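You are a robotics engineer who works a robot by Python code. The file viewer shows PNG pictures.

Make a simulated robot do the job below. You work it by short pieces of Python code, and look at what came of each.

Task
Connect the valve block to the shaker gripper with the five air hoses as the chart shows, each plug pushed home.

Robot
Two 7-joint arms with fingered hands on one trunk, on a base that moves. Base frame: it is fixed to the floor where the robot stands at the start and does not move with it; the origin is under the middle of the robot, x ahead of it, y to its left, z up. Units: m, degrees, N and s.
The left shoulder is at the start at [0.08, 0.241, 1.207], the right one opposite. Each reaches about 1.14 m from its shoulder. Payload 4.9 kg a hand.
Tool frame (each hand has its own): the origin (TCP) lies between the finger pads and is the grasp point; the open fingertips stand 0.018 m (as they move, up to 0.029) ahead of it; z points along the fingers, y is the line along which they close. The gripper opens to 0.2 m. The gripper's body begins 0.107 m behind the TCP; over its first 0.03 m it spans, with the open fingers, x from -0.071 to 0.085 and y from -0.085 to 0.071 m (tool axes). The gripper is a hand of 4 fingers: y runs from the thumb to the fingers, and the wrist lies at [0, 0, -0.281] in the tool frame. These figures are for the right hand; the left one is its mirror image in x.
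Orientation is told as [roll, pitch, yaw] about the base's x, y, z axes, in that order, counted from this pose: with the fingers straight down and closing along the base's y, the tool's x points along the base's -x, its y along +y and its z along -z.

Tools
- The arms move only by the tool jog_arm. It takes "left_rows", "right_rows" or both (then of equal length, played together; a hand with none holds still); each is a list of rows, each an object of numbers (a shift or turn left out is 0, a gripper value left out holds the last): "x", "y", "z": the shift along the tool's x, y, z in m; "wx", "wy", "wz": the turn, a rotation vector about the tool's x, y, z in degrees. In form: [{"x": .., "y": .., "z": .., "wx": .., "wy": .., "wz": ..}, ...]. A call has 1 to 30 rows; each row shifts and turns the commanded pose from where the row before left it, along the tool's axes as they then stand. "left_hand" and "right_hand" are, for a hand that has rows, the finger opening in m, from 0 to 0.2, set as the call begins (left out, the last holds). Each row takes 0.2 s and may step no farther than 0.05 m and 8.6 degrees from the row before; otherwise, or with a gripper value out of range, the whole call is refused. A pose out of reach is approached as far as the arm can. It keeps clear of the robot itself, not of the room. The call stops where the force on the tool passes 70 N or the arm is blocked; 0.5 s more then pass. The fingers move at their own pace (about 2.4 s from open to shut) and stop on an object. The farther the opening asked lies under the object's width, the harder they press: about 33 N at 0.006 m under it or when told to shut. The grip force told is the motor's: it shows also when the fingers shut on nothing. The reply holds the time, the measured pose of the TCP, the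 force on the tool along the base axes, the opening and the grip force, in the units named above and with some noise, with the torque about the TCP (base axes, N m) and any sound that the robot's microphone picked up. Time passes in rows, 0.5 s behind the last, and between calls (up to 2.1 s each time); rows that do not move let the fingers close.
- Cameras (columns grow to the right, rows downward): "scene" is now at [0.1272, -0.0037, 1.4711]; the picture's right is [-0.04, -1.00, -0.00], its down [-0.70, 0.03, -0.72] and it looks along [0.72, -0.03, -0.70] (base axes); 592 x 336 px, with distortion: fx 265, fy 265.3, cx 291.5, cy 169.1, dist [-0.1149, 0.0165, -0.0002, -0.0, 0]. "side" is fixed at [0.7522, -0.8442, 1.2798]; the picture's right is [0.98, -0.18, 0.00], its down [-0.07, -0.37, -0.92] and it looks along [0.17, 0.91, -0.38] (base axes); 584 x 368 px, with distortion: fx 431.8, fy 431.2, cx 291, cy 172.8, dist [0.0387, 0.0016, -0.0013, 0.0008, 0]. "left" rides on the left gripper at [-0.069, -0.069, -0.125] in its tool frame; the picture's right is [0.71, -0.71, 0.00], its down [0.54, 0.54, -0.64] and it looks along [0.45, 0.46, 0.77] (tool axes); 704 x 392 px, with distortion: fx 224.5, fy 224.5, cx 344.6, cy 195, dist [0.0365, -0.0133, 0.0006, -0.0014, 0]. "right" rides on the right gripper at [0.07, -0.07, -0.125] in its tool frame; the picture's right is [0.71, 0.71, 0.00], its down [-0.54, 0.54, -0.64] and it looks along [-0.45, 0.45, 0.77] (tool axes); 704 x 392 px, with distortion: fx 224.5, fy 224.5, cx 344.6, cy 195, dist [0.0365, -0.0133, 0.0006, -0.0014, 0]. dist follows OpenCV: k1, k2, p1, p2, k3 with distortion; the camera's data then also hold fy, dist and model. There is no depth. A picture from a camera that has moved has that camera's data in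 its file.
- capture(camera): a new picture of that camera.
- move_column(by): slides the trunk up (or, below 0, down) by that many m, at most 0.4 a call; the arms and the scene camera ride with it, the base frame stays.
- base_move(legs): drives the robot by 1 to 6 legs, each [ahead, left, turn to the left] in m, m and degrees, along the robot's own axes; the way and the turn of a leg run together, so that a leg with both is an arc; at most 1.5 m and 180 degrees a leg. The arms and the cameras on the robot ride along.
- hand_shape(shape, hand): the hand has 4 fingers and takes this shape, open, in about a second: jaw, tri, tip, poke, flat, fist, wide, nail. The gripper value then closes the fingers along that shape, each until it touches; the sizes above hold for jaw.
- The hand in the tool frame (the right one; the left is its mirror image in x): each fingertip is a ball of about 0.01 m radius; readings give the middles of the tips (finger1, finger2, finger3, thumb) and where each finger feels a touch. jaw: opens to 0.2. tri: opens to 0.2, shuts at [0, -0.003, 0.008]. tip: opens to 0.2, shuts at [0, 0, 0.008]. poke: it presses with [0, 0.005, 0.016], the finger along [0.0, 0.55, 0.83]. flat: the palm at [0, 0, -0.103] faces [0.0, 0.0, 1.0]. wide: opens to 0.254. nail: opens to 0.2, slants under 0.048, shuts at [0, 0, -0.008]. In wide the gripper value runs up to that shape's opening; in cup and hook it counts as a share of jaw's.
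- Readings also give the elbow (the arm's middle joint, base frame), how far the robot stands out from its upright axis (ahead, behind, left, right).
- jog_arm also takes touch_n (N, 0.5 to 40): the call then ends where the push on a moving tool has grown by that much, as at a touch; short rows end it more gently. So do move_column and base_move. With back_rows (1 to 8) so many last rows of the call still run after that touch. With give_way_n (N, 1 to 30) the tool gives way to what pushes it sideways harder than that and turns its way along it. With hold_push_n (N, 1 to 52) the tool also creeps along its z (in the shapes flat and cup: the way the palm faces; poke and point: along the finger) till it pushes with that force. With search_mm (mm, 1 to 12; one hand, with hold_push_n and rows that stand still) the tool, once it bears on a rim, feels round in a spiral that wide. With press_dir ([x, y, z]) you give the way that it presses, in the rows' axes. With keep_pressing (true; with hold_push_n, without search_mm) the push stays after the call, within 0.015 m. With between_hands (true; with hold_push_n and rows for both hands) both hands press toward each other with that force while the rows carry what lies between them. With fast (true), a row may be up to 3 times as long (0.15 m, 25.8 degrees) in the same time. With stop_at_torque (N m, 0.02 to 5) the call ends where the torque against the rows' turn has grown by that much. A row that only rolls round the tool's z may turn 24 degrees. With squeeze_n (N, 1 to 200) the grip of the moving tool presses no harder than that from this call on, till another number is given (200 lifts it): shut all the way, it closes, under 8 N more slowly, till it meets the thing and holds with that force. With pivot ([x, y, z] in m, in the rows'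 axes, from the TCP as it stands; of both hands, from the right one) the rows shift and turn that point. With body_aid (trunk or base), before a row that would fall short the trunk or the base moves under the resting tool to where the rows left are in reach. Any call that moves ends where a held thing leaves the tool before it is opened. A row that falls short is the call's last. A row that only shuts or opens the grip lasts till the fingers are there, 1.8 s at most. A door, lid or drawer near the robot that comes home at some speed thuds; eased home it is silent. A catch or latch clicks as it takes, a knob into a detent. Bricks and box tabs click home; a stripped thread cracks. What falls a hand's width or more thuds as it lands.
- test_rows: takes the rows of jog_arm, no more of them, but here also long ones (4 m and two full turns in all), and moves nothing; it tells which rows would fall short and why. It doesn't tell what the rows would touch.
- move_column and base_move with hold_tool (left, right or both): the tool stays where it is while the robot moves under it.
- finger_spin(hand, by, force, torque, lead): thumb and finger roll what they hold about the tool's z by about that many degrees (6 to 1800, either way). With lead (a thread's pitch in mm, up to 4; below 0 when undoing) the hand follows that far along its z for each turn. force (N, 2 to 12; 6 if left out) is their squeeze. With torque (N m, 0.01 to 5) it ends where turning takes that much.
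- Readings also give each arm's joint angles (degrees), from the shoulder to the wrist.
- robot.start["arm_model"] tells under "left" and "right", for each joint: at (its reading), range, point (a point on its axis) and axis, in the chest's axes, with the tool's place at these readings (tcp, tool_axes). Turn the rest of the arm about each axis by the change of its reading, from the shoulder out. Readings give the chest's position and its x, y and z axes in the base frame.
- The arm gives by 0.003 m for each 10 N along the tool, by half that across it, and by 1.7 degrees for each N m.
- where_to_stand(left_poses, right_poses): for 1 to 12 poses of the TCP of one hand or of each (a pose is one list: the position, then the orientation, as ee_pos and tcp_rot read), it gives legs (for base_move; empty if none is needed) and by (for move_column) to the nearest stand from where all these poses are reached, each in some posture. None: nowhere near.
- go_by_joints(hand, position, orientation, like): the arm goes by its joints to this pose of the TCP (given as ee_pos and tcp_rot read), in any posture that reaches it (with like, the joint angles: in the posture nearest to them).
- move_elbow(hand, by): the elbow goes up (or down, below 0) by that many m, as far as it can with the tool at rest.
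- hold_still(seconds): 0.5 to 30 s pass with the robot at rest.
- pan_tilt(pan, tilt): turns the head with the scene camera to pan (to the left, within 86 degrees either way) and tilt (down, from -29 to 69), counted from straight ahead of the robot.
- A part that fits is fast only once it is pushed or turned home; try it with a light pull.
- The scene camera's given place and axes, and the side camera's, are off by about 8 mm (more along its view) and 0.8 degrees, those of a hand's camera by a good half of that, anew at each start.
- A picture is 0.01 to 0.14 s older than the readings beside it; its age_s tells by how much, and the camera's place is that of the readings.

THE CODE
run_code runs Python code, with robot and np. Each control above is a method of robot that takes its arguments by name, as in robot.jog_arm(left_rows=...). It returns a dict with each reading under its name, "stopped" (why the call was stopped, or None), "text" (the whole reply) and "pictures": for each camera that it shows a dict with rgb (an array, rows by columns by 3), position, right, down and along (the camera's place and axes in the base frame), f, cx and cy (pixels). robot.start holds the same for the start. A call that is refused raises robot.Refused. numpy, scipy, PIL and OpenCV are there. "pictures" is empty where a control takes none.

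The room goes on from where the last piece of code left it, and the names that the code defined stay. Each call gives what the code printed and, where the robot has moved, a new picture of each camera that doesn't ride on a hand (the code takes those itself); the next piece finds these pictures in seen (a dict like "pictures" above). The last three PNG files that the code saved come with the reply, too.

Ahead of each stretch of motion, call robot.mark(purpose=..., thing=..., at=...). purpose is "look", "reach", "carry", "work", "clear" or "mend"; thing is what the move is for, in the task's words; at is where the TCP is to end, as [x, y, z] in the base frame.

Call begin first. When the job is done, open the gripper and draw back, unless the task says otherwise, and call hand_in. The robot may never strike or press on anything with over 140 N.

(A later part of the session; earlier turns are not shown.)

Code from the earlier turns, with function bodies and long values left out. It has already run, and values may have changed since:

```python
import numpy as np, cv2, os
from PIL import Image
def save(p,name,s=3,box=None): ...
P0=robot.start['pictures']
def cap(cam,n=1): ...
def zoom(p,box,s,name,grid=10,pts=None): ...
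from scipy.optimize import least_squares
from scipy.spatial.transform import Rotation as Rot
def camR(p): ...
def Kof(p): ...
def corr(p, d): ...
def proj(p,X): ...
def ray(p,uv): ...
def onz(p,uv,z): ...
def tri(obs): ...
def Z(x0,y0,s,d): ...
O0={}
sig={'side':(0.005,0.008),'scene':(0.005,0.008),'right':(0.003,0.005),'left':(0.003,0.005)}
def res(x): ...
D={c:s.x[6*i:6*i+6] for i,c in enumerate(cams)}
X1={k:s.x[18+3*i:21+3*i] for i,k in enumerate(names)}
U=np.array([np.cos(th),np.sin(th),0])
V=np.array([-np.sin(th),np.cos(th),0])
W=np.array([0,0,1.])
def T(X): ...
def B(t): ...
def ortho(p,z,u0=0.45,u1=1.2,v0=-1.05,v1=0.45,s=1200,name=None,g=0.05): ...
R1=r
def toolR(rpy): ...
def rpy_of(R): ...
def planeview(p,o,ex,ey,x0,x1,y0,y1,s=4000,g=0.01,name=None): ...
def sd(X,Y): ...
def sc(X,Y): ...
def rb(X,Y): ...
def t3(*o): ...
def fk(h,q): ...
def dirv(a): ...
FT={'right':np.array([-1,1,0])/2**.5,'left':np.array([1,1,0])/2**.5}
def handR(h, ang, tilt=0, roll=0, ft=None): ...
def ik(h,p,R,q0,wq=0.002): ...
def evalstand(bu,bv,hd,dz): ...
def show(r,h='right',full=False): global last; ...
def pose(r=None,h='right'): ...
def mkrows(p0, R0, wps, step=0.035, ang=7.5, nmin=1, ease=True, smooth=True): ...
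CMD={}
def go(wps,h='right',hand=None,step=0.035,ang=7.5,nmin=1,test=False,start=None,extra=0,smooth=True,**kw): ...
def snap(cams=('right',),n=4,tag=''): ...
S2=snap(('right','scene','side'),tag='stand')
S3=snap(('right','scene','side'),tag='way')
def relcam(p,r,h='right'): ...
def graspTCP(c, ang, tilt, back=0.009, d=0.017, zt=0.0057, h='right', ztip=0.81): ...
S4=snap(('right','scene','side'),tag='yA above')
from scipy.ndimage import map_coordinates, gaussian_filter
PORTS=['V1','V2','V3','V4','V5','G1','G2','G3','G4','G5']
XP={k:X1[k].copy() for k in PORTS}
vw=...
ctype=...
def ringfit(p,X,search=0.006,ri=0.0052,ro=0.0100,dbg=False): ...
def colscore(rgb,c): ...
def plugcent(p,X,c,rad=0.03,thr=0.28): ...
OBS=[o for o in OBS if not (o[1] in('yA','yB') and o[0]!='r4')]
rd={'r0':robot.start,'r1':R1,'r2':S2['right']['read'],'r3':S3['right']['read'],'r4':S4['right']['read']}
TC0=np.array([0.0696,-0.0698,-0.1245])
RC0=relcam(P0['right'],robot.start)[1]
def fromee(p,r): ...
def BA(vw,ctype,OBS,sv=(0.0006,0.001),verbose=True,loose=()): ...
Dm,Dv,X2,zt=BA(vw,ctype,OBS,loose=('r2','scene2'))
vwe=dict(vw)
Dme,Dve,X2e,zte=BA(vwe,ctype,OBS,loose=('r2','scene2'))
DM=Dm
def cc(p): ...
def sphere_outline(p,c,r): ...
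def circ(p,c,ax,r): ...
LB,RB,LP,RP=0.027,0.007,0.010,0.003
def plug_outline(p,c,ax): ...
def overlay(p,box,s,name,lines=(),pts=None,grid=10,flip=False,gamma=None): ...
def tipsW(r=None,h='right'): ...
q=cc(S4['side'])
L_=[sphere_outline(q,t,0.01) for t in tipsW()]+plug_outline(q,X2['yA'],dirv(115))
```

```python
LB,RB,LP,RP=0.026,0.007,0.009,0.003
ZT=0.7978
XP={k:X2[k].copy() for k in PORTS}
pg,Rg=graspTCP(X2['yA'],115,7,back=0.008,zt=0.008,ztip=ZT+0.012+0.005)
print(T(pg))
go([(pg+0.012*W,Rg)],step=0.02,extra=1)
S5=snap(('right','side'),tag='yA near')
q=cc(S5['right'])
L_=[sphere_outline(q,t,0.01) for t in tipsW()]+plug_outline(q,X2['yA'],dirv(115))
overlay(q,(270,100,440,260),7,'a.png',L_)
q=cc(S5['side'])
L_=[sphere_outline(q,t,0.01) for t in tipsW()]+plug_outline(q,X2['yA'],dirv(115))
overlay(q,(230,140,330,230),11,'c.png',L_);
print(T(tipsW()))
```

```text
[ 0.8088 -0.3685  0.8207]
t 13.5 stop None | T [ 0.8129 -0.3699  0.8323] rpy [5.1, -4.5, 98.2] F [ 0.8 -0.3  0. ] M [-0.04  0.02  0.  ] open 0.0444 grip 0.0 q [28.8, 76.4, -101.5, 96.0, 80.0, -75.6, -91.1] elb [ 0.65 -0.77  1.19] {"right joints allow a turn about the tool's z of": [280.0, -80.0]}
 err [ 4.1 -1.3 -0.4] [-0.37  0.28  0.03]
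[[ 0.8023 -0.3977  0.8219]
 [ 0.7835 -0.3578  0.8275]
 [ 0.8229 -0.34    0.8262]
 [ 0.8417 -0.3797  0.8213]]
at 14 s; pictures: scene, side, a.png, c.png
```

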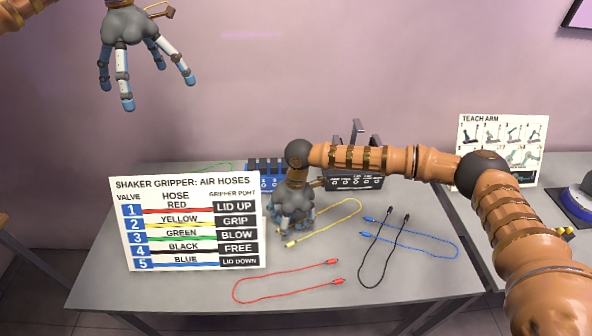

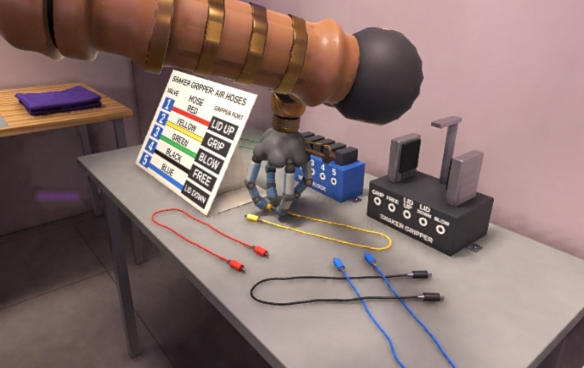

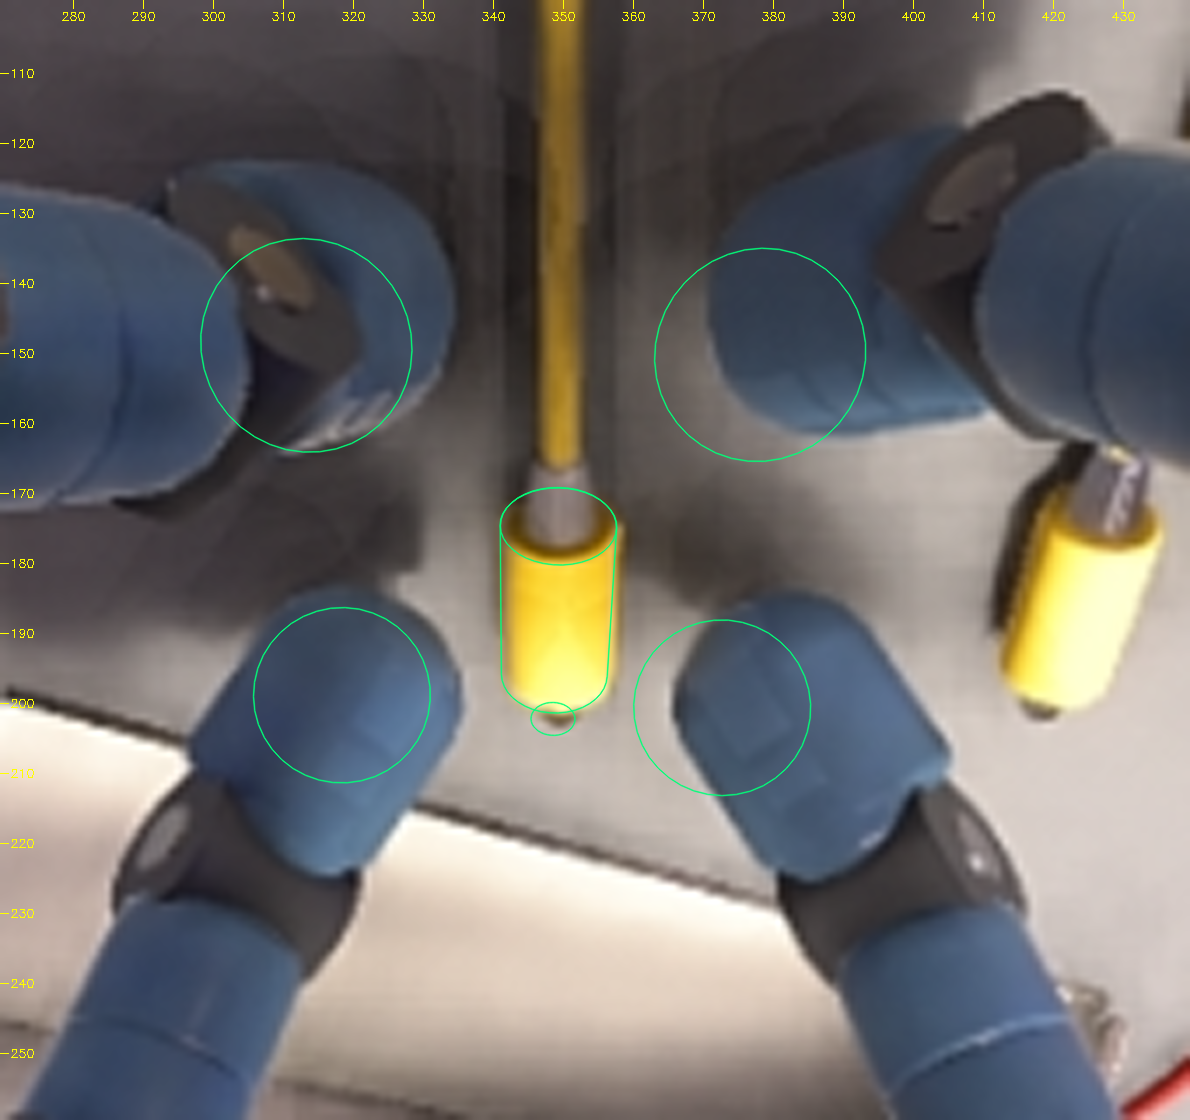

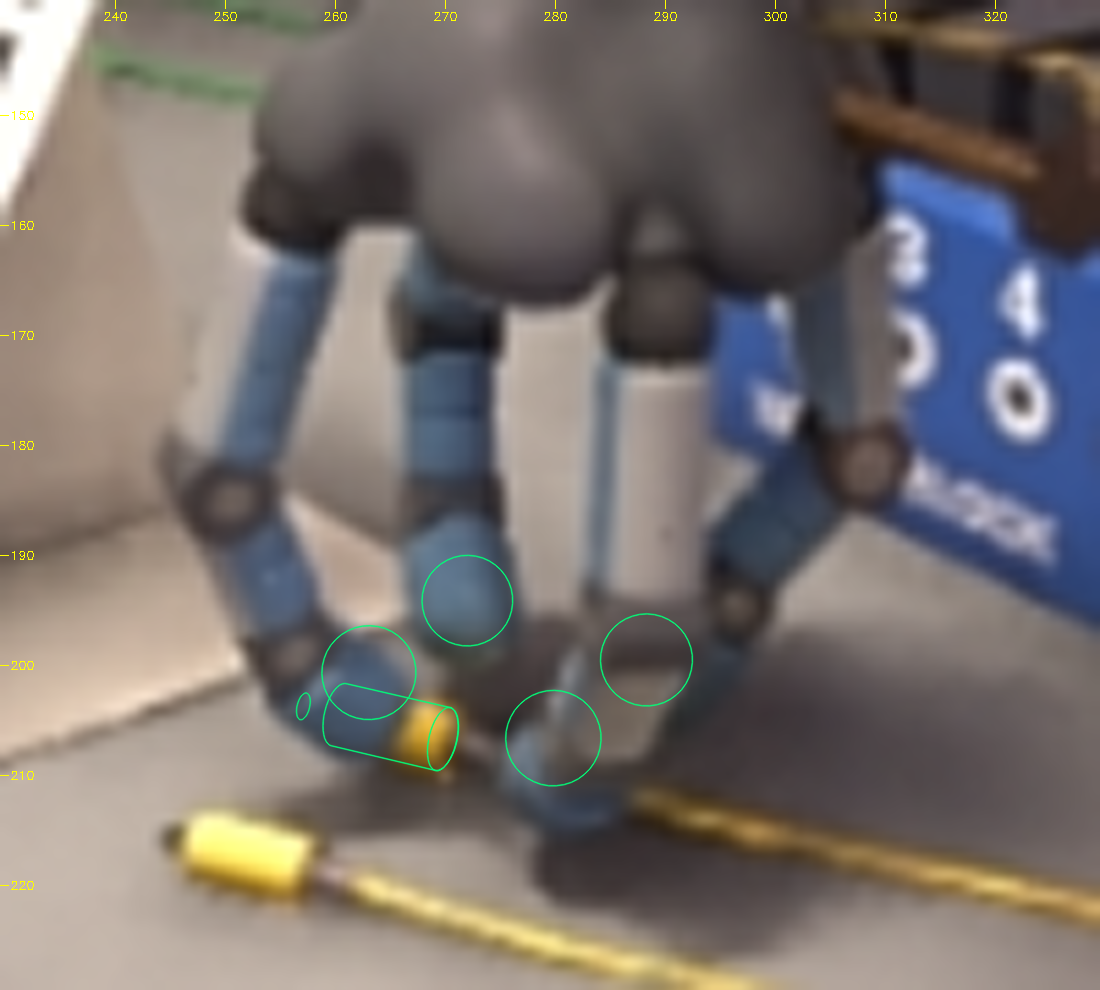

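```python
s40,c40=np.sin(np.radians(40)),np.cos(np.radians(40)); h_=0.5**.5
RC={'right':np.array([[h_,h_,0],[-h_*c40,h_*c40,-s40],[-h_*s40,h_*s40,c40]]).T,'left':np.array([[h_,-h_,0],[h_*c40,h_*c40,-s40],[h_*s40,h_*s40,c40]]).T}
TC={'right':np.array([0.0696,-0.0700,-0.1243]),'left':np.array([-0.0696,-0.0700,-0.1243])}
def tcp_of(p,h='right'):
    R=camR(p)@RC[h].T; return p['position']-R@TC[h],R
def now(h='right'):
    return tcp_of(robot.capture(camera=h)['pictures'][h],h)
def go(wps,h='right',hand=None,step=0.035,ang=7.5,nmin=1,test=False,start=None,extra=0,smooth=True,**kw):
    p0,R0=now(h) if start is None else start
    rows=mkrows(p0,R0,wps,step,ang,nmin,smooth=smooth)+[dict(x=0.0)]*extra
    if test:
        print(len(rows),robot.test_rows(**{h+'_rows':rows[:30]})['text']); return
    for i in range(0,len(rows),30):
        a={h+'_rows':rows[i:i+30]}
        if hand is not None and i==0: a[h+'_hand']=hand
        r=robot.jog_arm(**a,**kw); show(r,h)
        if r['stopped']: break
    CMD[h]=(np.array(wps[-1][0],float),wps[-1][1])
    p,R=now(h)
    print(' settled',T(p),'err',np.round(T(p-wps[-1][0])*1000,1),np.round(np.degrees(T(Rot.from_matrix(R@wps[-1][1].T).as_rotvec())),2))
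    return r
def tipsN(h='right',pr=None):
    pt,Rt=now(h) if pr is None else pr
    return np.array(last[h+'_fingertips'])@Rt.T+pt
for S in [S3,S4,S5]: print(T(tcp_of(S['right'])[0]),T(S['right']['read']['right_ee_pos']))
print(T(pg+0.012*W))
r=go([(pg-0.006*W,Rg)],step=0.003,touch_n=3)
print(r['text']); print(T(tipsN()))
```

```text
[ 0.7873 -0.5294  1.0019] [ 0.7884 -0.5289  1.0026]
[ 0.8101 -0.3721  0.8666] [ 0.8099 -0.3719  0.867 ]
[ 0.8093 -0.3719  0.8329] [ 0.8129 -0.3699  0.8323]
[ 0.8088 -0.3685  0.8327]
t 15.3 stop stopped in row 7 (right hand): the force on the tool changed by as much as was asked; the commanded pose now lies on the row's line, as far along as the tool got | T [ 0.8108 -0.3703  0.8226] rpy [4.6, -4.9, 98.3] F [ 0.3 -0.7  0.9] M [-0.03  0.01  0.01] open 0.0444 grip 0.0 q [28.7, 75.6, -101.9, 95.9, 78.8, -75.0, -90.8] elb [ 0.64 -0.77  1.19] {'right_touch': [None, None, None, [0.0057, -0.0324, 0.019]], "right joints allow a turn about the tool's z of": [290.0, -80.0], 'stopped in row 7 (right hand)': "the force on the tool changed by as much as was asked; the commanded pose now lies on the row's line, as far along as the tool got"}
 settled [ 0.8101 -0.37    0.8227] err [ 1.3 -1.5  8. ] [-0.14 -0.25  0.13]
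time_s: 15.3
left_ee_pos: [0.827, 0.4265, 1.2783]
left_tcp_rot: [0.1, 0.2, 28.6]
left_force: [0.0, 0.3, 0.0]
left_moment: [0.01, -0.02, 0.02]
left_opening: 0.1999
left_gripper_force: 0.1
left_shape: jaw
left_fingertips: [[-0.1101, 0.0001, 0.0074], [-0.0005, 0.1102, 0.0073], [0.1102, -0.0002, 0.0078], [0.0007, -0.1093, 0.0078]]
left_joint angles: [45.9, 106.7, -77.8, 75.6, -76.5, 105.4, -56.7]
left_elbow: [0.4217, 0.4139, 1.4442]
right_ee_pos: [0.8893, 0.0599, 0.8226]
right_tcp_rot: [4.6, -4.9, 98.3]
right_force: [0.6, -0.5, 0.9]
right_moment: [-0.03, 0.0, 0.01]
right_opening: 0.0444
right_gripper_force: 0.0
right_shape: jaw
right_fingertips: [[0.0305, -0.0004, 0.008], [-0.0008, 0.0312, 0.0077], [-0.0309, 0.0002, 0.0086], [0.0002, -0.0313, 0.0083]]
right_touch: [-, -, -, [0.0057, -0.0324, 0.019]]
right_joint angles: [28.7, 75.6, -101.9, 95.9, 78.8, -75.0, -90.8]
right_elbow: [0.9316, -0.3676, 1.1875]
right joints allow a turn about the tool's z of: [290.0, -80.0]
trunk travel left (down, up): [-0.325, 0.515]
robot x, y, heading: [0.314, -0.2328, 28.6]
stands out: [0.886, 0.3, 0.599, 0.486]
chest position: [0.3206, -0.23, 1.3066]
chest axes: [[0.878, 0.4786, -0.0055], [-0.4786, 0.878, -0.001], [0.0043, 0.0035, 1.0]]
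head pan, tilt: [-2.1, 43.8]
stopped in row 7 (right hand): the force on the tool changed by as much as was asked; the commanded pose now lies on the row's line, as far along as the tool got
[[ 0.7997 -0.3978  0.8121]
 [ 0.7807 -0.358   0.8177]
 [ 0.8201 -0.3401  0.8168]
 [ 0.839  -0.3798  0.8119]]
at 15 s; pictures: scene, side
```

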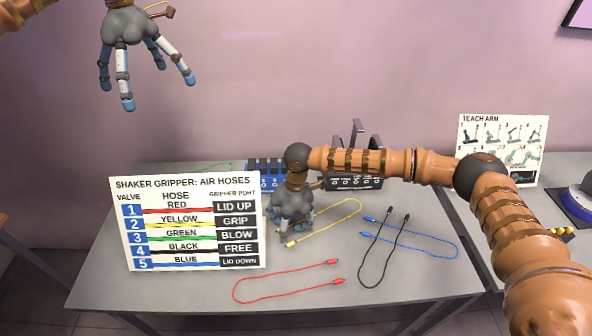

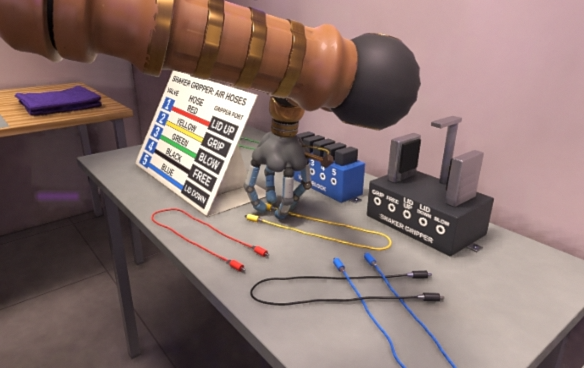

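```python
r=robot.jog_arm(right_rows=[dict(x=0.0)]*4,hold_push_n=9); show(r)
print(r['right_fingertips']); print(T(now()[0])); print(T(tipsN()))
S6=snap(('right','side'),tag='yA down')
q=cc(S6['right'])
L_=[sphere_outline(q,t,0.01) for t in tipsN()]+plug_outline(q,X2['yA'],dirv(115))
overlay(q,(270,100,440,260),7,'a.png',L_)
q=cc(S6['side'])
L_=[sphere_outline(q,t,0.01) for t in tipsN()]+plug_outline(q,X2['yA'],dirv(115))
overlay(q,(230,140,330,230),11,'c.png',L_);
```

```text
t 16.6 stop None | T [ 0.811  -0.3703  0.8222] rpy [4.4, -5.0, 98.1] F [1.3 0.5 9.9] M [-0.14 -0.26 -0.01] open 0.0439 grip 0.1 q [28.6, 75.5, -102.0, 95.9, 78.3, -74.9, -90.6] elb [ 0.64 -0.77  1.18] {'left_mean force': [-0.06, -0.06, 0.12], 'right_mean force': [1.45, -0.88, 8.11], 'right_touch': [[0.0289, -0.006, 0.0186], None, None, [0.0056, -0.0321, 0.0196]], "right joints allow a turn about the tool's z of": [290.0, -80.0]}
[[0.0305, -0.0004, 0.008], [-0.0008, 0.0312, 0.0077], [-0.0309, 0.0002, 0.0086], [0.0002, -0.0313, 0.0083]]
[ 0.8099 -0.3683  0.8231]
[[ 0.7995 -0.3961  0.8126]
 [ 0.7806 -0.3562  0.8179]
 [ 0.82   -0.3385  0.8173]
 [ 0.8389 -0.3782  0.8125]]
at 17 s; pictures: scene, side, a.png, c.png
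```

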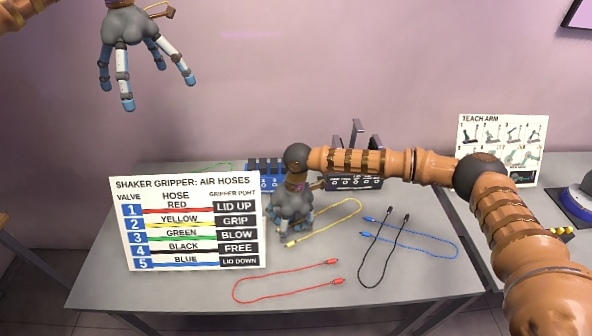

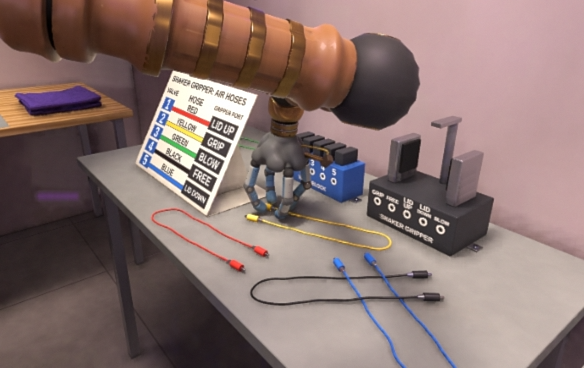

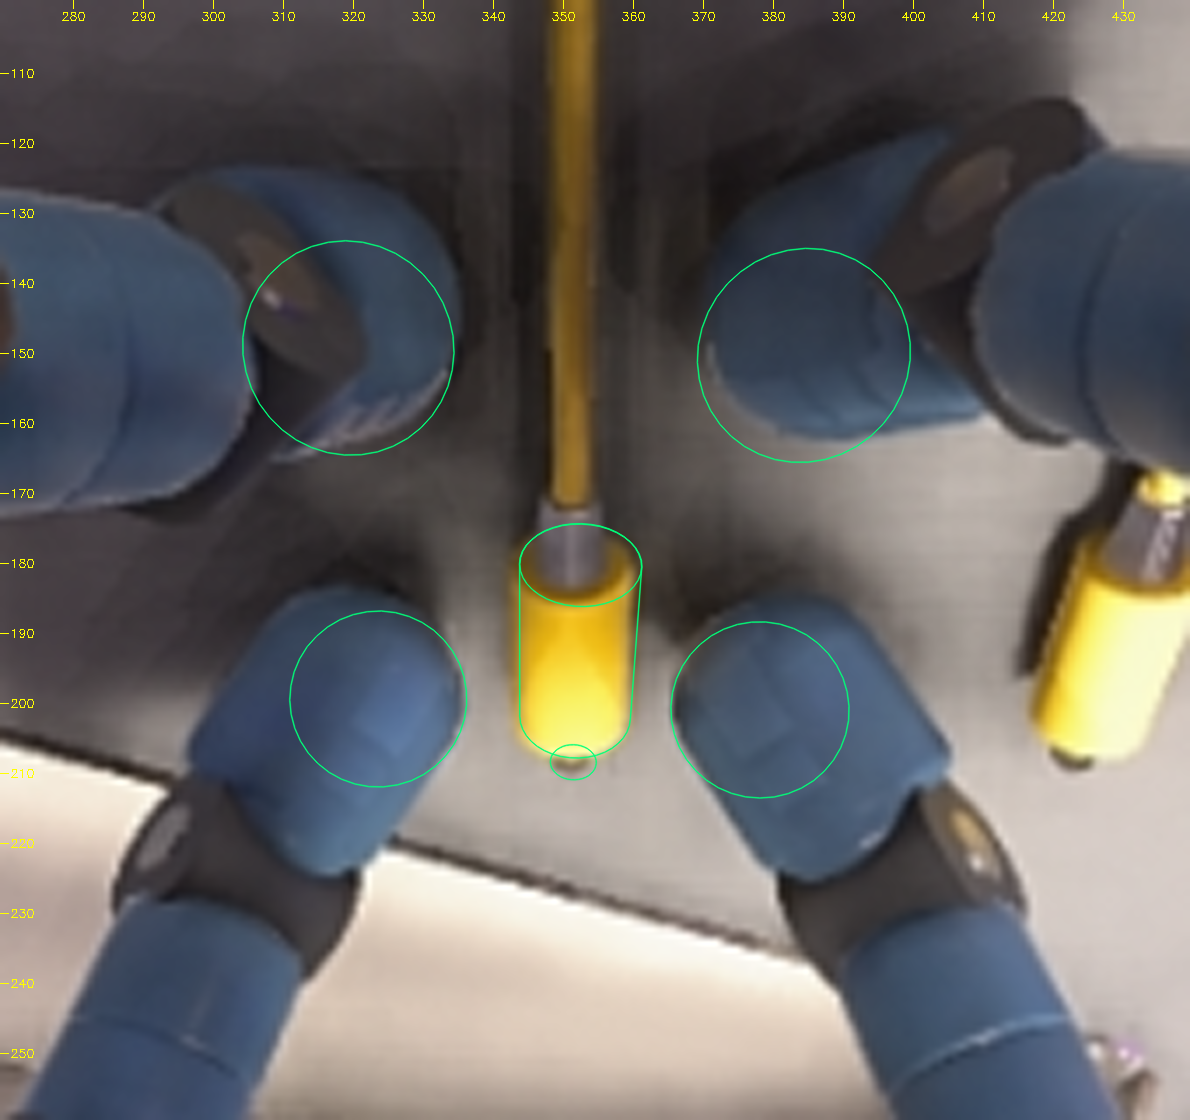

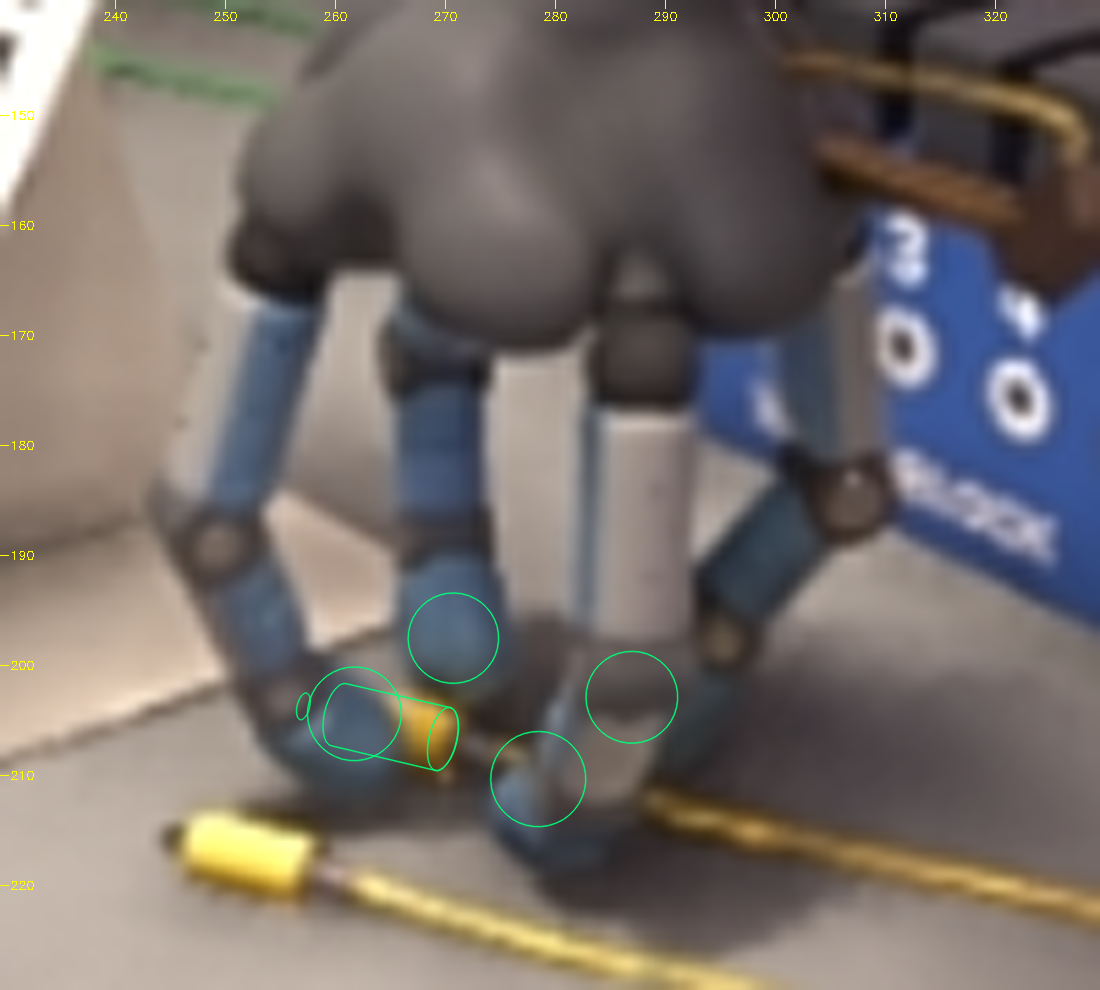

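```python
r=robot.jog_arm(right_rows=[dict(x=0.0)]*6,right_hand=0.020,hold_push_n=2,squeeze_n=16); show(r)
print(r['right_fingertips']); print(T(now()[0])); print(T(tipsN()))
S7=snap(('right','side'),tag='yA closed')
q=cc(S7['right'])
L_=[sphere_outline(q,t,0.01) for t in tipsN()]+plug_outline(q,X2['yA'],dirv(115))
overlay(q,(270,100,440,260),7,'a.png',L_)
q=cc(S7['side'])
L_=[sphere_outline(q,t,0.01) for t in tipsN()]+plug_outline(q,X2['yA'],dirv(115))
overlay(q,(230,140,330,230),11,'c.png',L_);
```

```text
t 17.8 stop stopped in row 4 (right hand): the held thing left the tool; the commanded pose is now the measured one | T [ 0.811  -0.3685  0.8207] rpy [5.1, -5.0, 98.3] F [-0.3  0.4 -0.1] M [-0.02  0.   -0.01] open 0.0271 grip 16.5 q [28.8, 75.3, -101.8, 95.7, 78.8, -75.0, -91.1] elb [ 0.64 -0.77  1.19] {'left_mean force': [0.1, -0.09, 0.33], 'right_mean force': [1.03, -0.38, 3.66], 'right_touch': [None, [0.0015, 0.0105, 0.011], [-0.0089, -0.0017, 0.0098], None], "right joints allow a turn about the tool's z of": [290.0, -80.0], 'stopped in row 4 (right hand)': 'the held thing left the tool; the commanded pose is now the measured one'}
[[0.0097, 0.0005, -0.0002], [0.0046, 0.0147, 0.004], [-0.0142, -0.0041, 0.0031], [0.0, -0.0123, 0.0023]]
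[ 0.8098 -0.3701  0.8228]
[[ 0.806  -0.3791  0.8222]
 [ 0.7942 -0.369   0.8196]
 [ 0.8184 -0.3579  0.8206]
 [ 0.8212 -0.374   0.8194]]
at 19 s; pictures: scene, side, a.png, c.png
```

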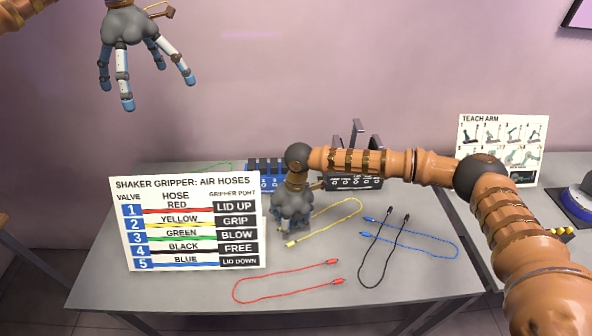

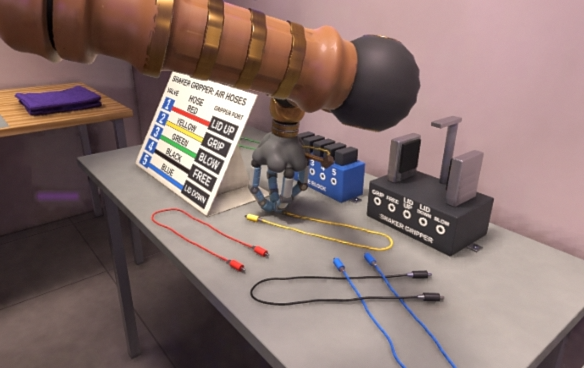

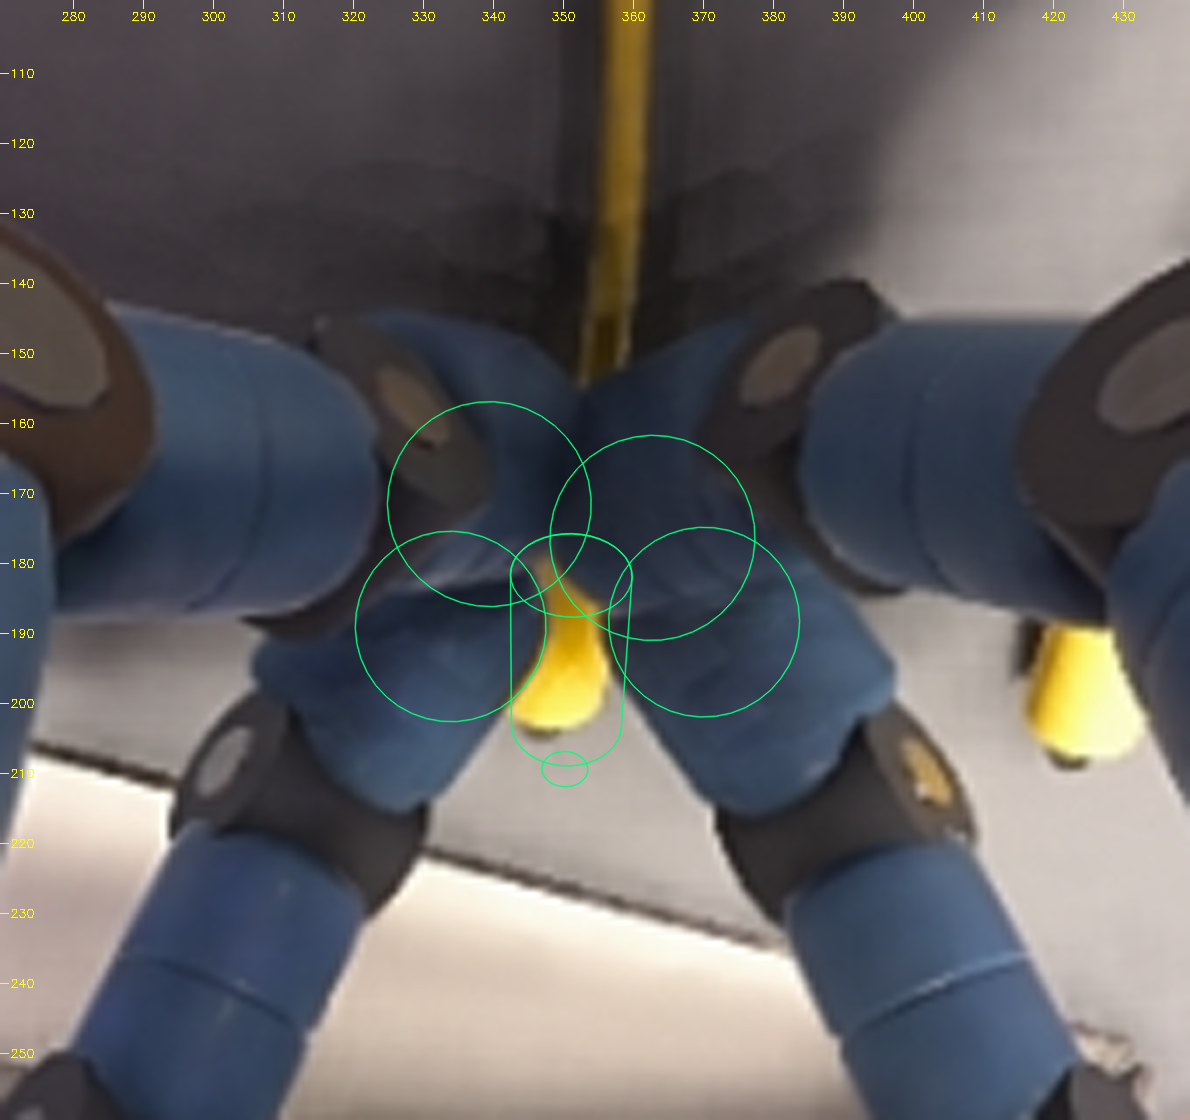

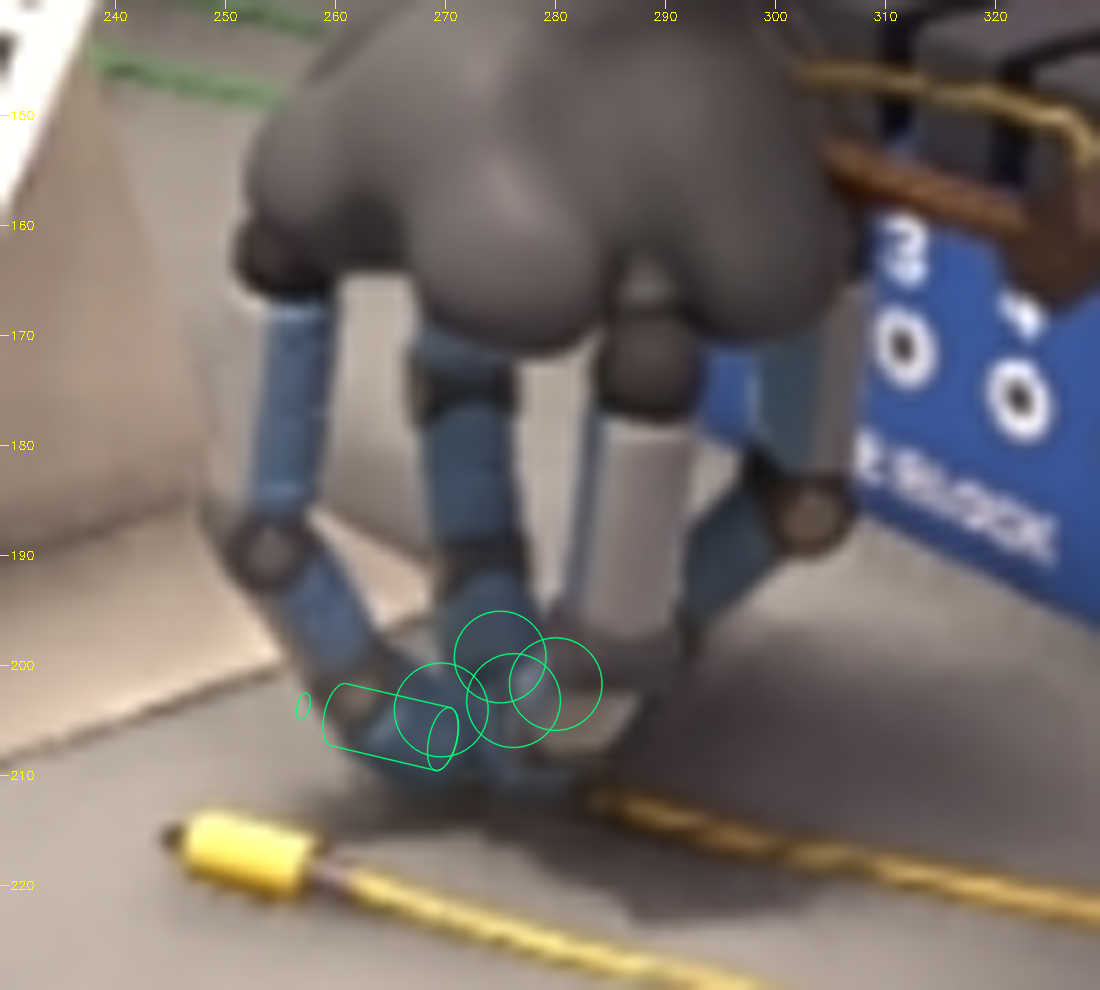

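```python
robot.mark(purpose='carry',thing='yellow air hose plug',at=list(XP['G1']-0.04*U+0.01*W))
p,R=now()
r=go([(p+0.03*W,R)],step=0.008)
print(r['right_fingertips'])
S8=snap(('right','side','scene'),tag='yA lifted')
q=cc(S8['right'])
overlay(q,(270,100,440,260),7,'a.png',[])
q=cc(S8['side'])
overlay(q,(230,140,330,230),11,'c.png',[]);
overlay(cc(S8['scene']),(250,170,340,260),11,'b.png',[]);
```

```text
t 21.0 stop None | T [ 0.8105 -0.3698  0.8512] rpy [5.0, -5.0, 98.3] F [-0.7 -0.1  0.6] M [-0.02  0.02  0.01] open 0.0265 grip 15.9 q [29.3, 76.9, -99.8, 97.6, 80.3, -77.1, -90.4] elb [ 0.65 -0.77  1.2 ] {'right_touch': [None, [0.0008, 0.01, 0.0111], [-0.0092, -0.002, 0.0098], None], "right joints allow a turn about the tool's z of": [280.0, -80.0]}
 settled [ 0.8087 -0.3711  0.8529] err [-1.1 -0.9  0. ] [ 0.11  0.02 -0.  ]
[[0.0097, 0.0005, -0.0002], [0.0046, 0.0147, 0.004], [-0.0135, -0.0041, 0.0025], [-0.0003, -0.0133, 0.0032]]
at 22 s; pictures: scene, side, a.png, c.png, b.png
```

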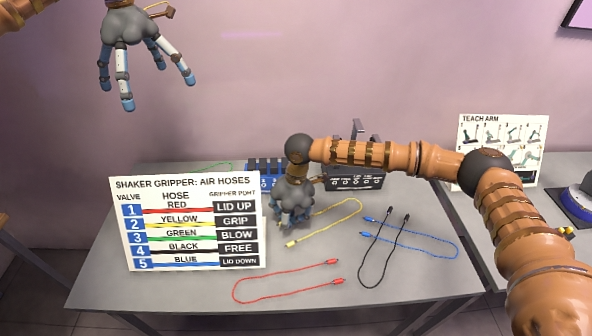

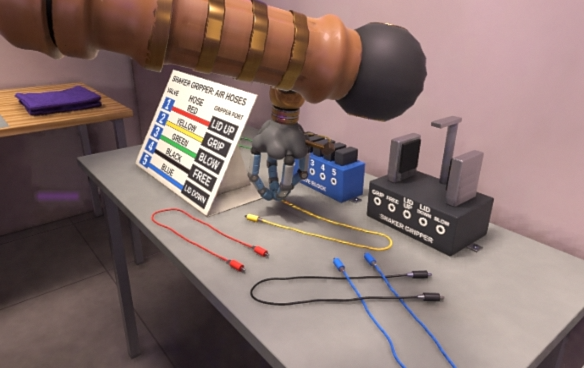

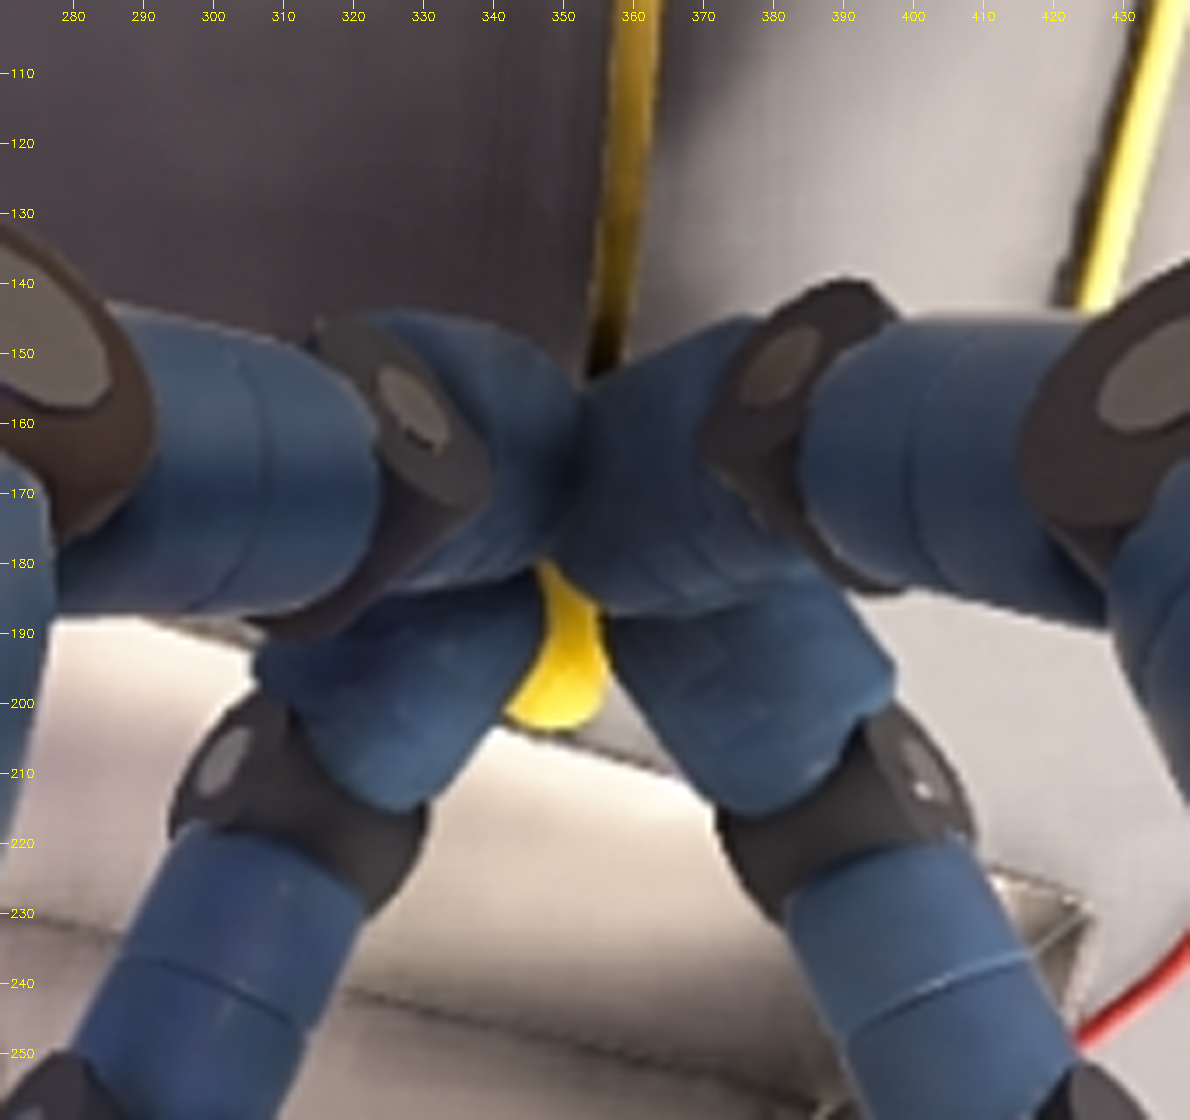

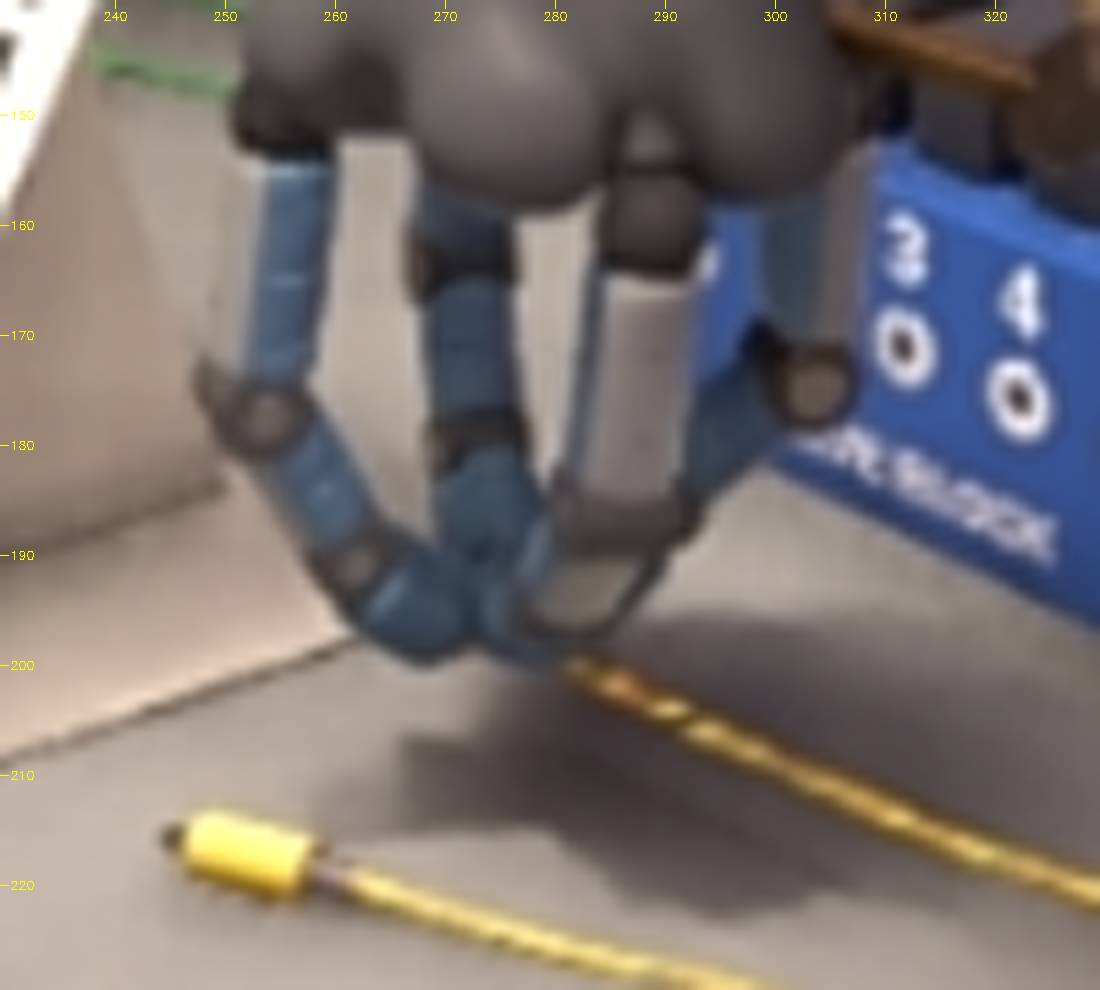

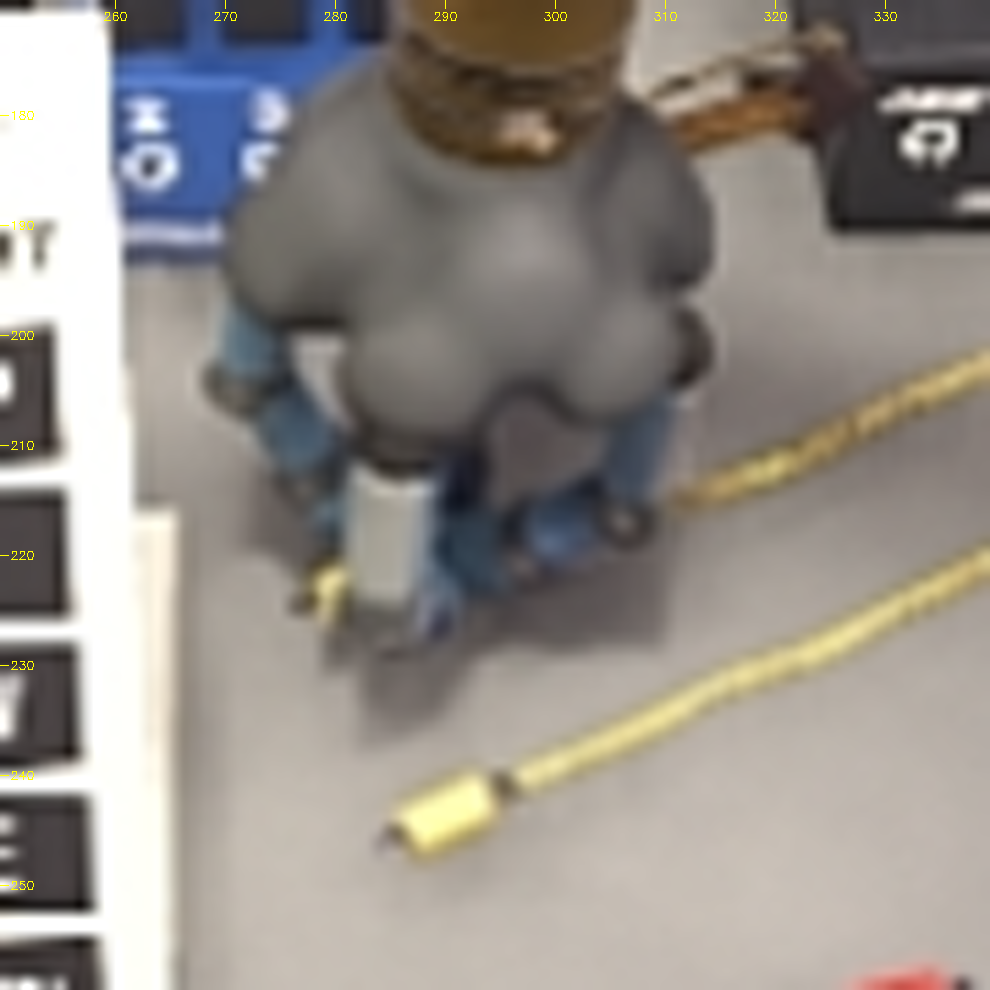

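```python
def HF(h='right'):  # hand frame: front, left, up (columns) in tool axes
    f=FT[h]; up=np.array([0,0,-1.]); return np.array([f,np.cross(up,f),up]).T
def inhand(X,pr,h='right'): return (np.array(X)-pr[0])@pr[1]@HF(h)
def fromhand(x,pr,h='right'): return pr[0]+np.array(x)@(pr[1]@HF(h)).T
pr=tcp_of(S8['right'])
X=tri([(cc(S8['right']),(346.7,203.5)),(cc(S8['scene']),(276.6,224.4))])
print(inhand(X,pr),[proj(cc(S8[c]),X) for c in S8])
print(inhand(tipsN(),pr))
print(np.array([[0.0008, 0.01, 0.0111], [-0.0092, -0.002, 0.0098]])@HF())
def plugH(par,pr,h='right'):
    # par: middle of the body's front face (f,l,u in hand frame), yaw(left+), pitch(up+)
    y,p=np.radians(par[3:5]); a=np.array([np.cos(p)*np.cos(y),np.cos(p)*np.sin(y),np.sin(p)])
    ax=pr[1]@HF(h)@a; return fromhand(par[:3],pr,h)-ax*LB/2,ax
def viewplug(S,par,name='a.png',h='right',cams=('right','side','scene'),rad=0.035,size=600,port=None,gamma=None,tips=False):
    pr=tcp_of(S[h],h); c,ax=plugH(par,pr,h); rows=[[],[]]
    for cam in cams:
        q=cc(S[cam]); uv=proj(q,c+ax*0.008)[0]; ppm=q['f']/((c-q['position'])@camR(q)[:,2]); r=max(12,int(rad*ppm))
        box=(int(uv[0])-r,int(uv[1])-r,int(uv[0])+r,int(uv[1])+r); s=size/(2*r)
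        L_=plug_outline(q,c,ax)
        if port is not None: L_+=[circ(q,port,U,0.01)]
        if tips: L_+=[sphere_outline(q,t,0.01) for t in tipsN(h,pr)]
        for i,l in enumerate([[],L_]):
            im=overlay(q,box,s,None,l,grid=10 if r>20 else 5,gamma=gamma); o=np.zeros((size,size,3),np.uint8); im=im[:size,:size]; o[:im.shape[0],:im.shape[1]]=im; rows[i].append(o)
    Image.fromarray(np.vstack([np.hstack(r) for r in rows])).save(name)
viewplug(S8,[0.028,-0.002,-0.014,-7,-7])
```

```text
[ 0.0381 -0.0036 -0.0213] [array([[346.1772, 203.8557]]), array([[260.7649, 192.2885]]), array([[276.723 , 224.5218]])]
[[-0.0065  0.0072  0.0001]
 [ 0.0071  0.0137 -0.0041]
 [ 0.0066 -0.0124 -0.0026]
 [-0.0092 -0.0096 -0.0033]]
[[ 0.0065  0.0076 -0.0111]
 [ 0.0051 -0.0079 -0.0098]]
at 24 s; pictures: a.png
```

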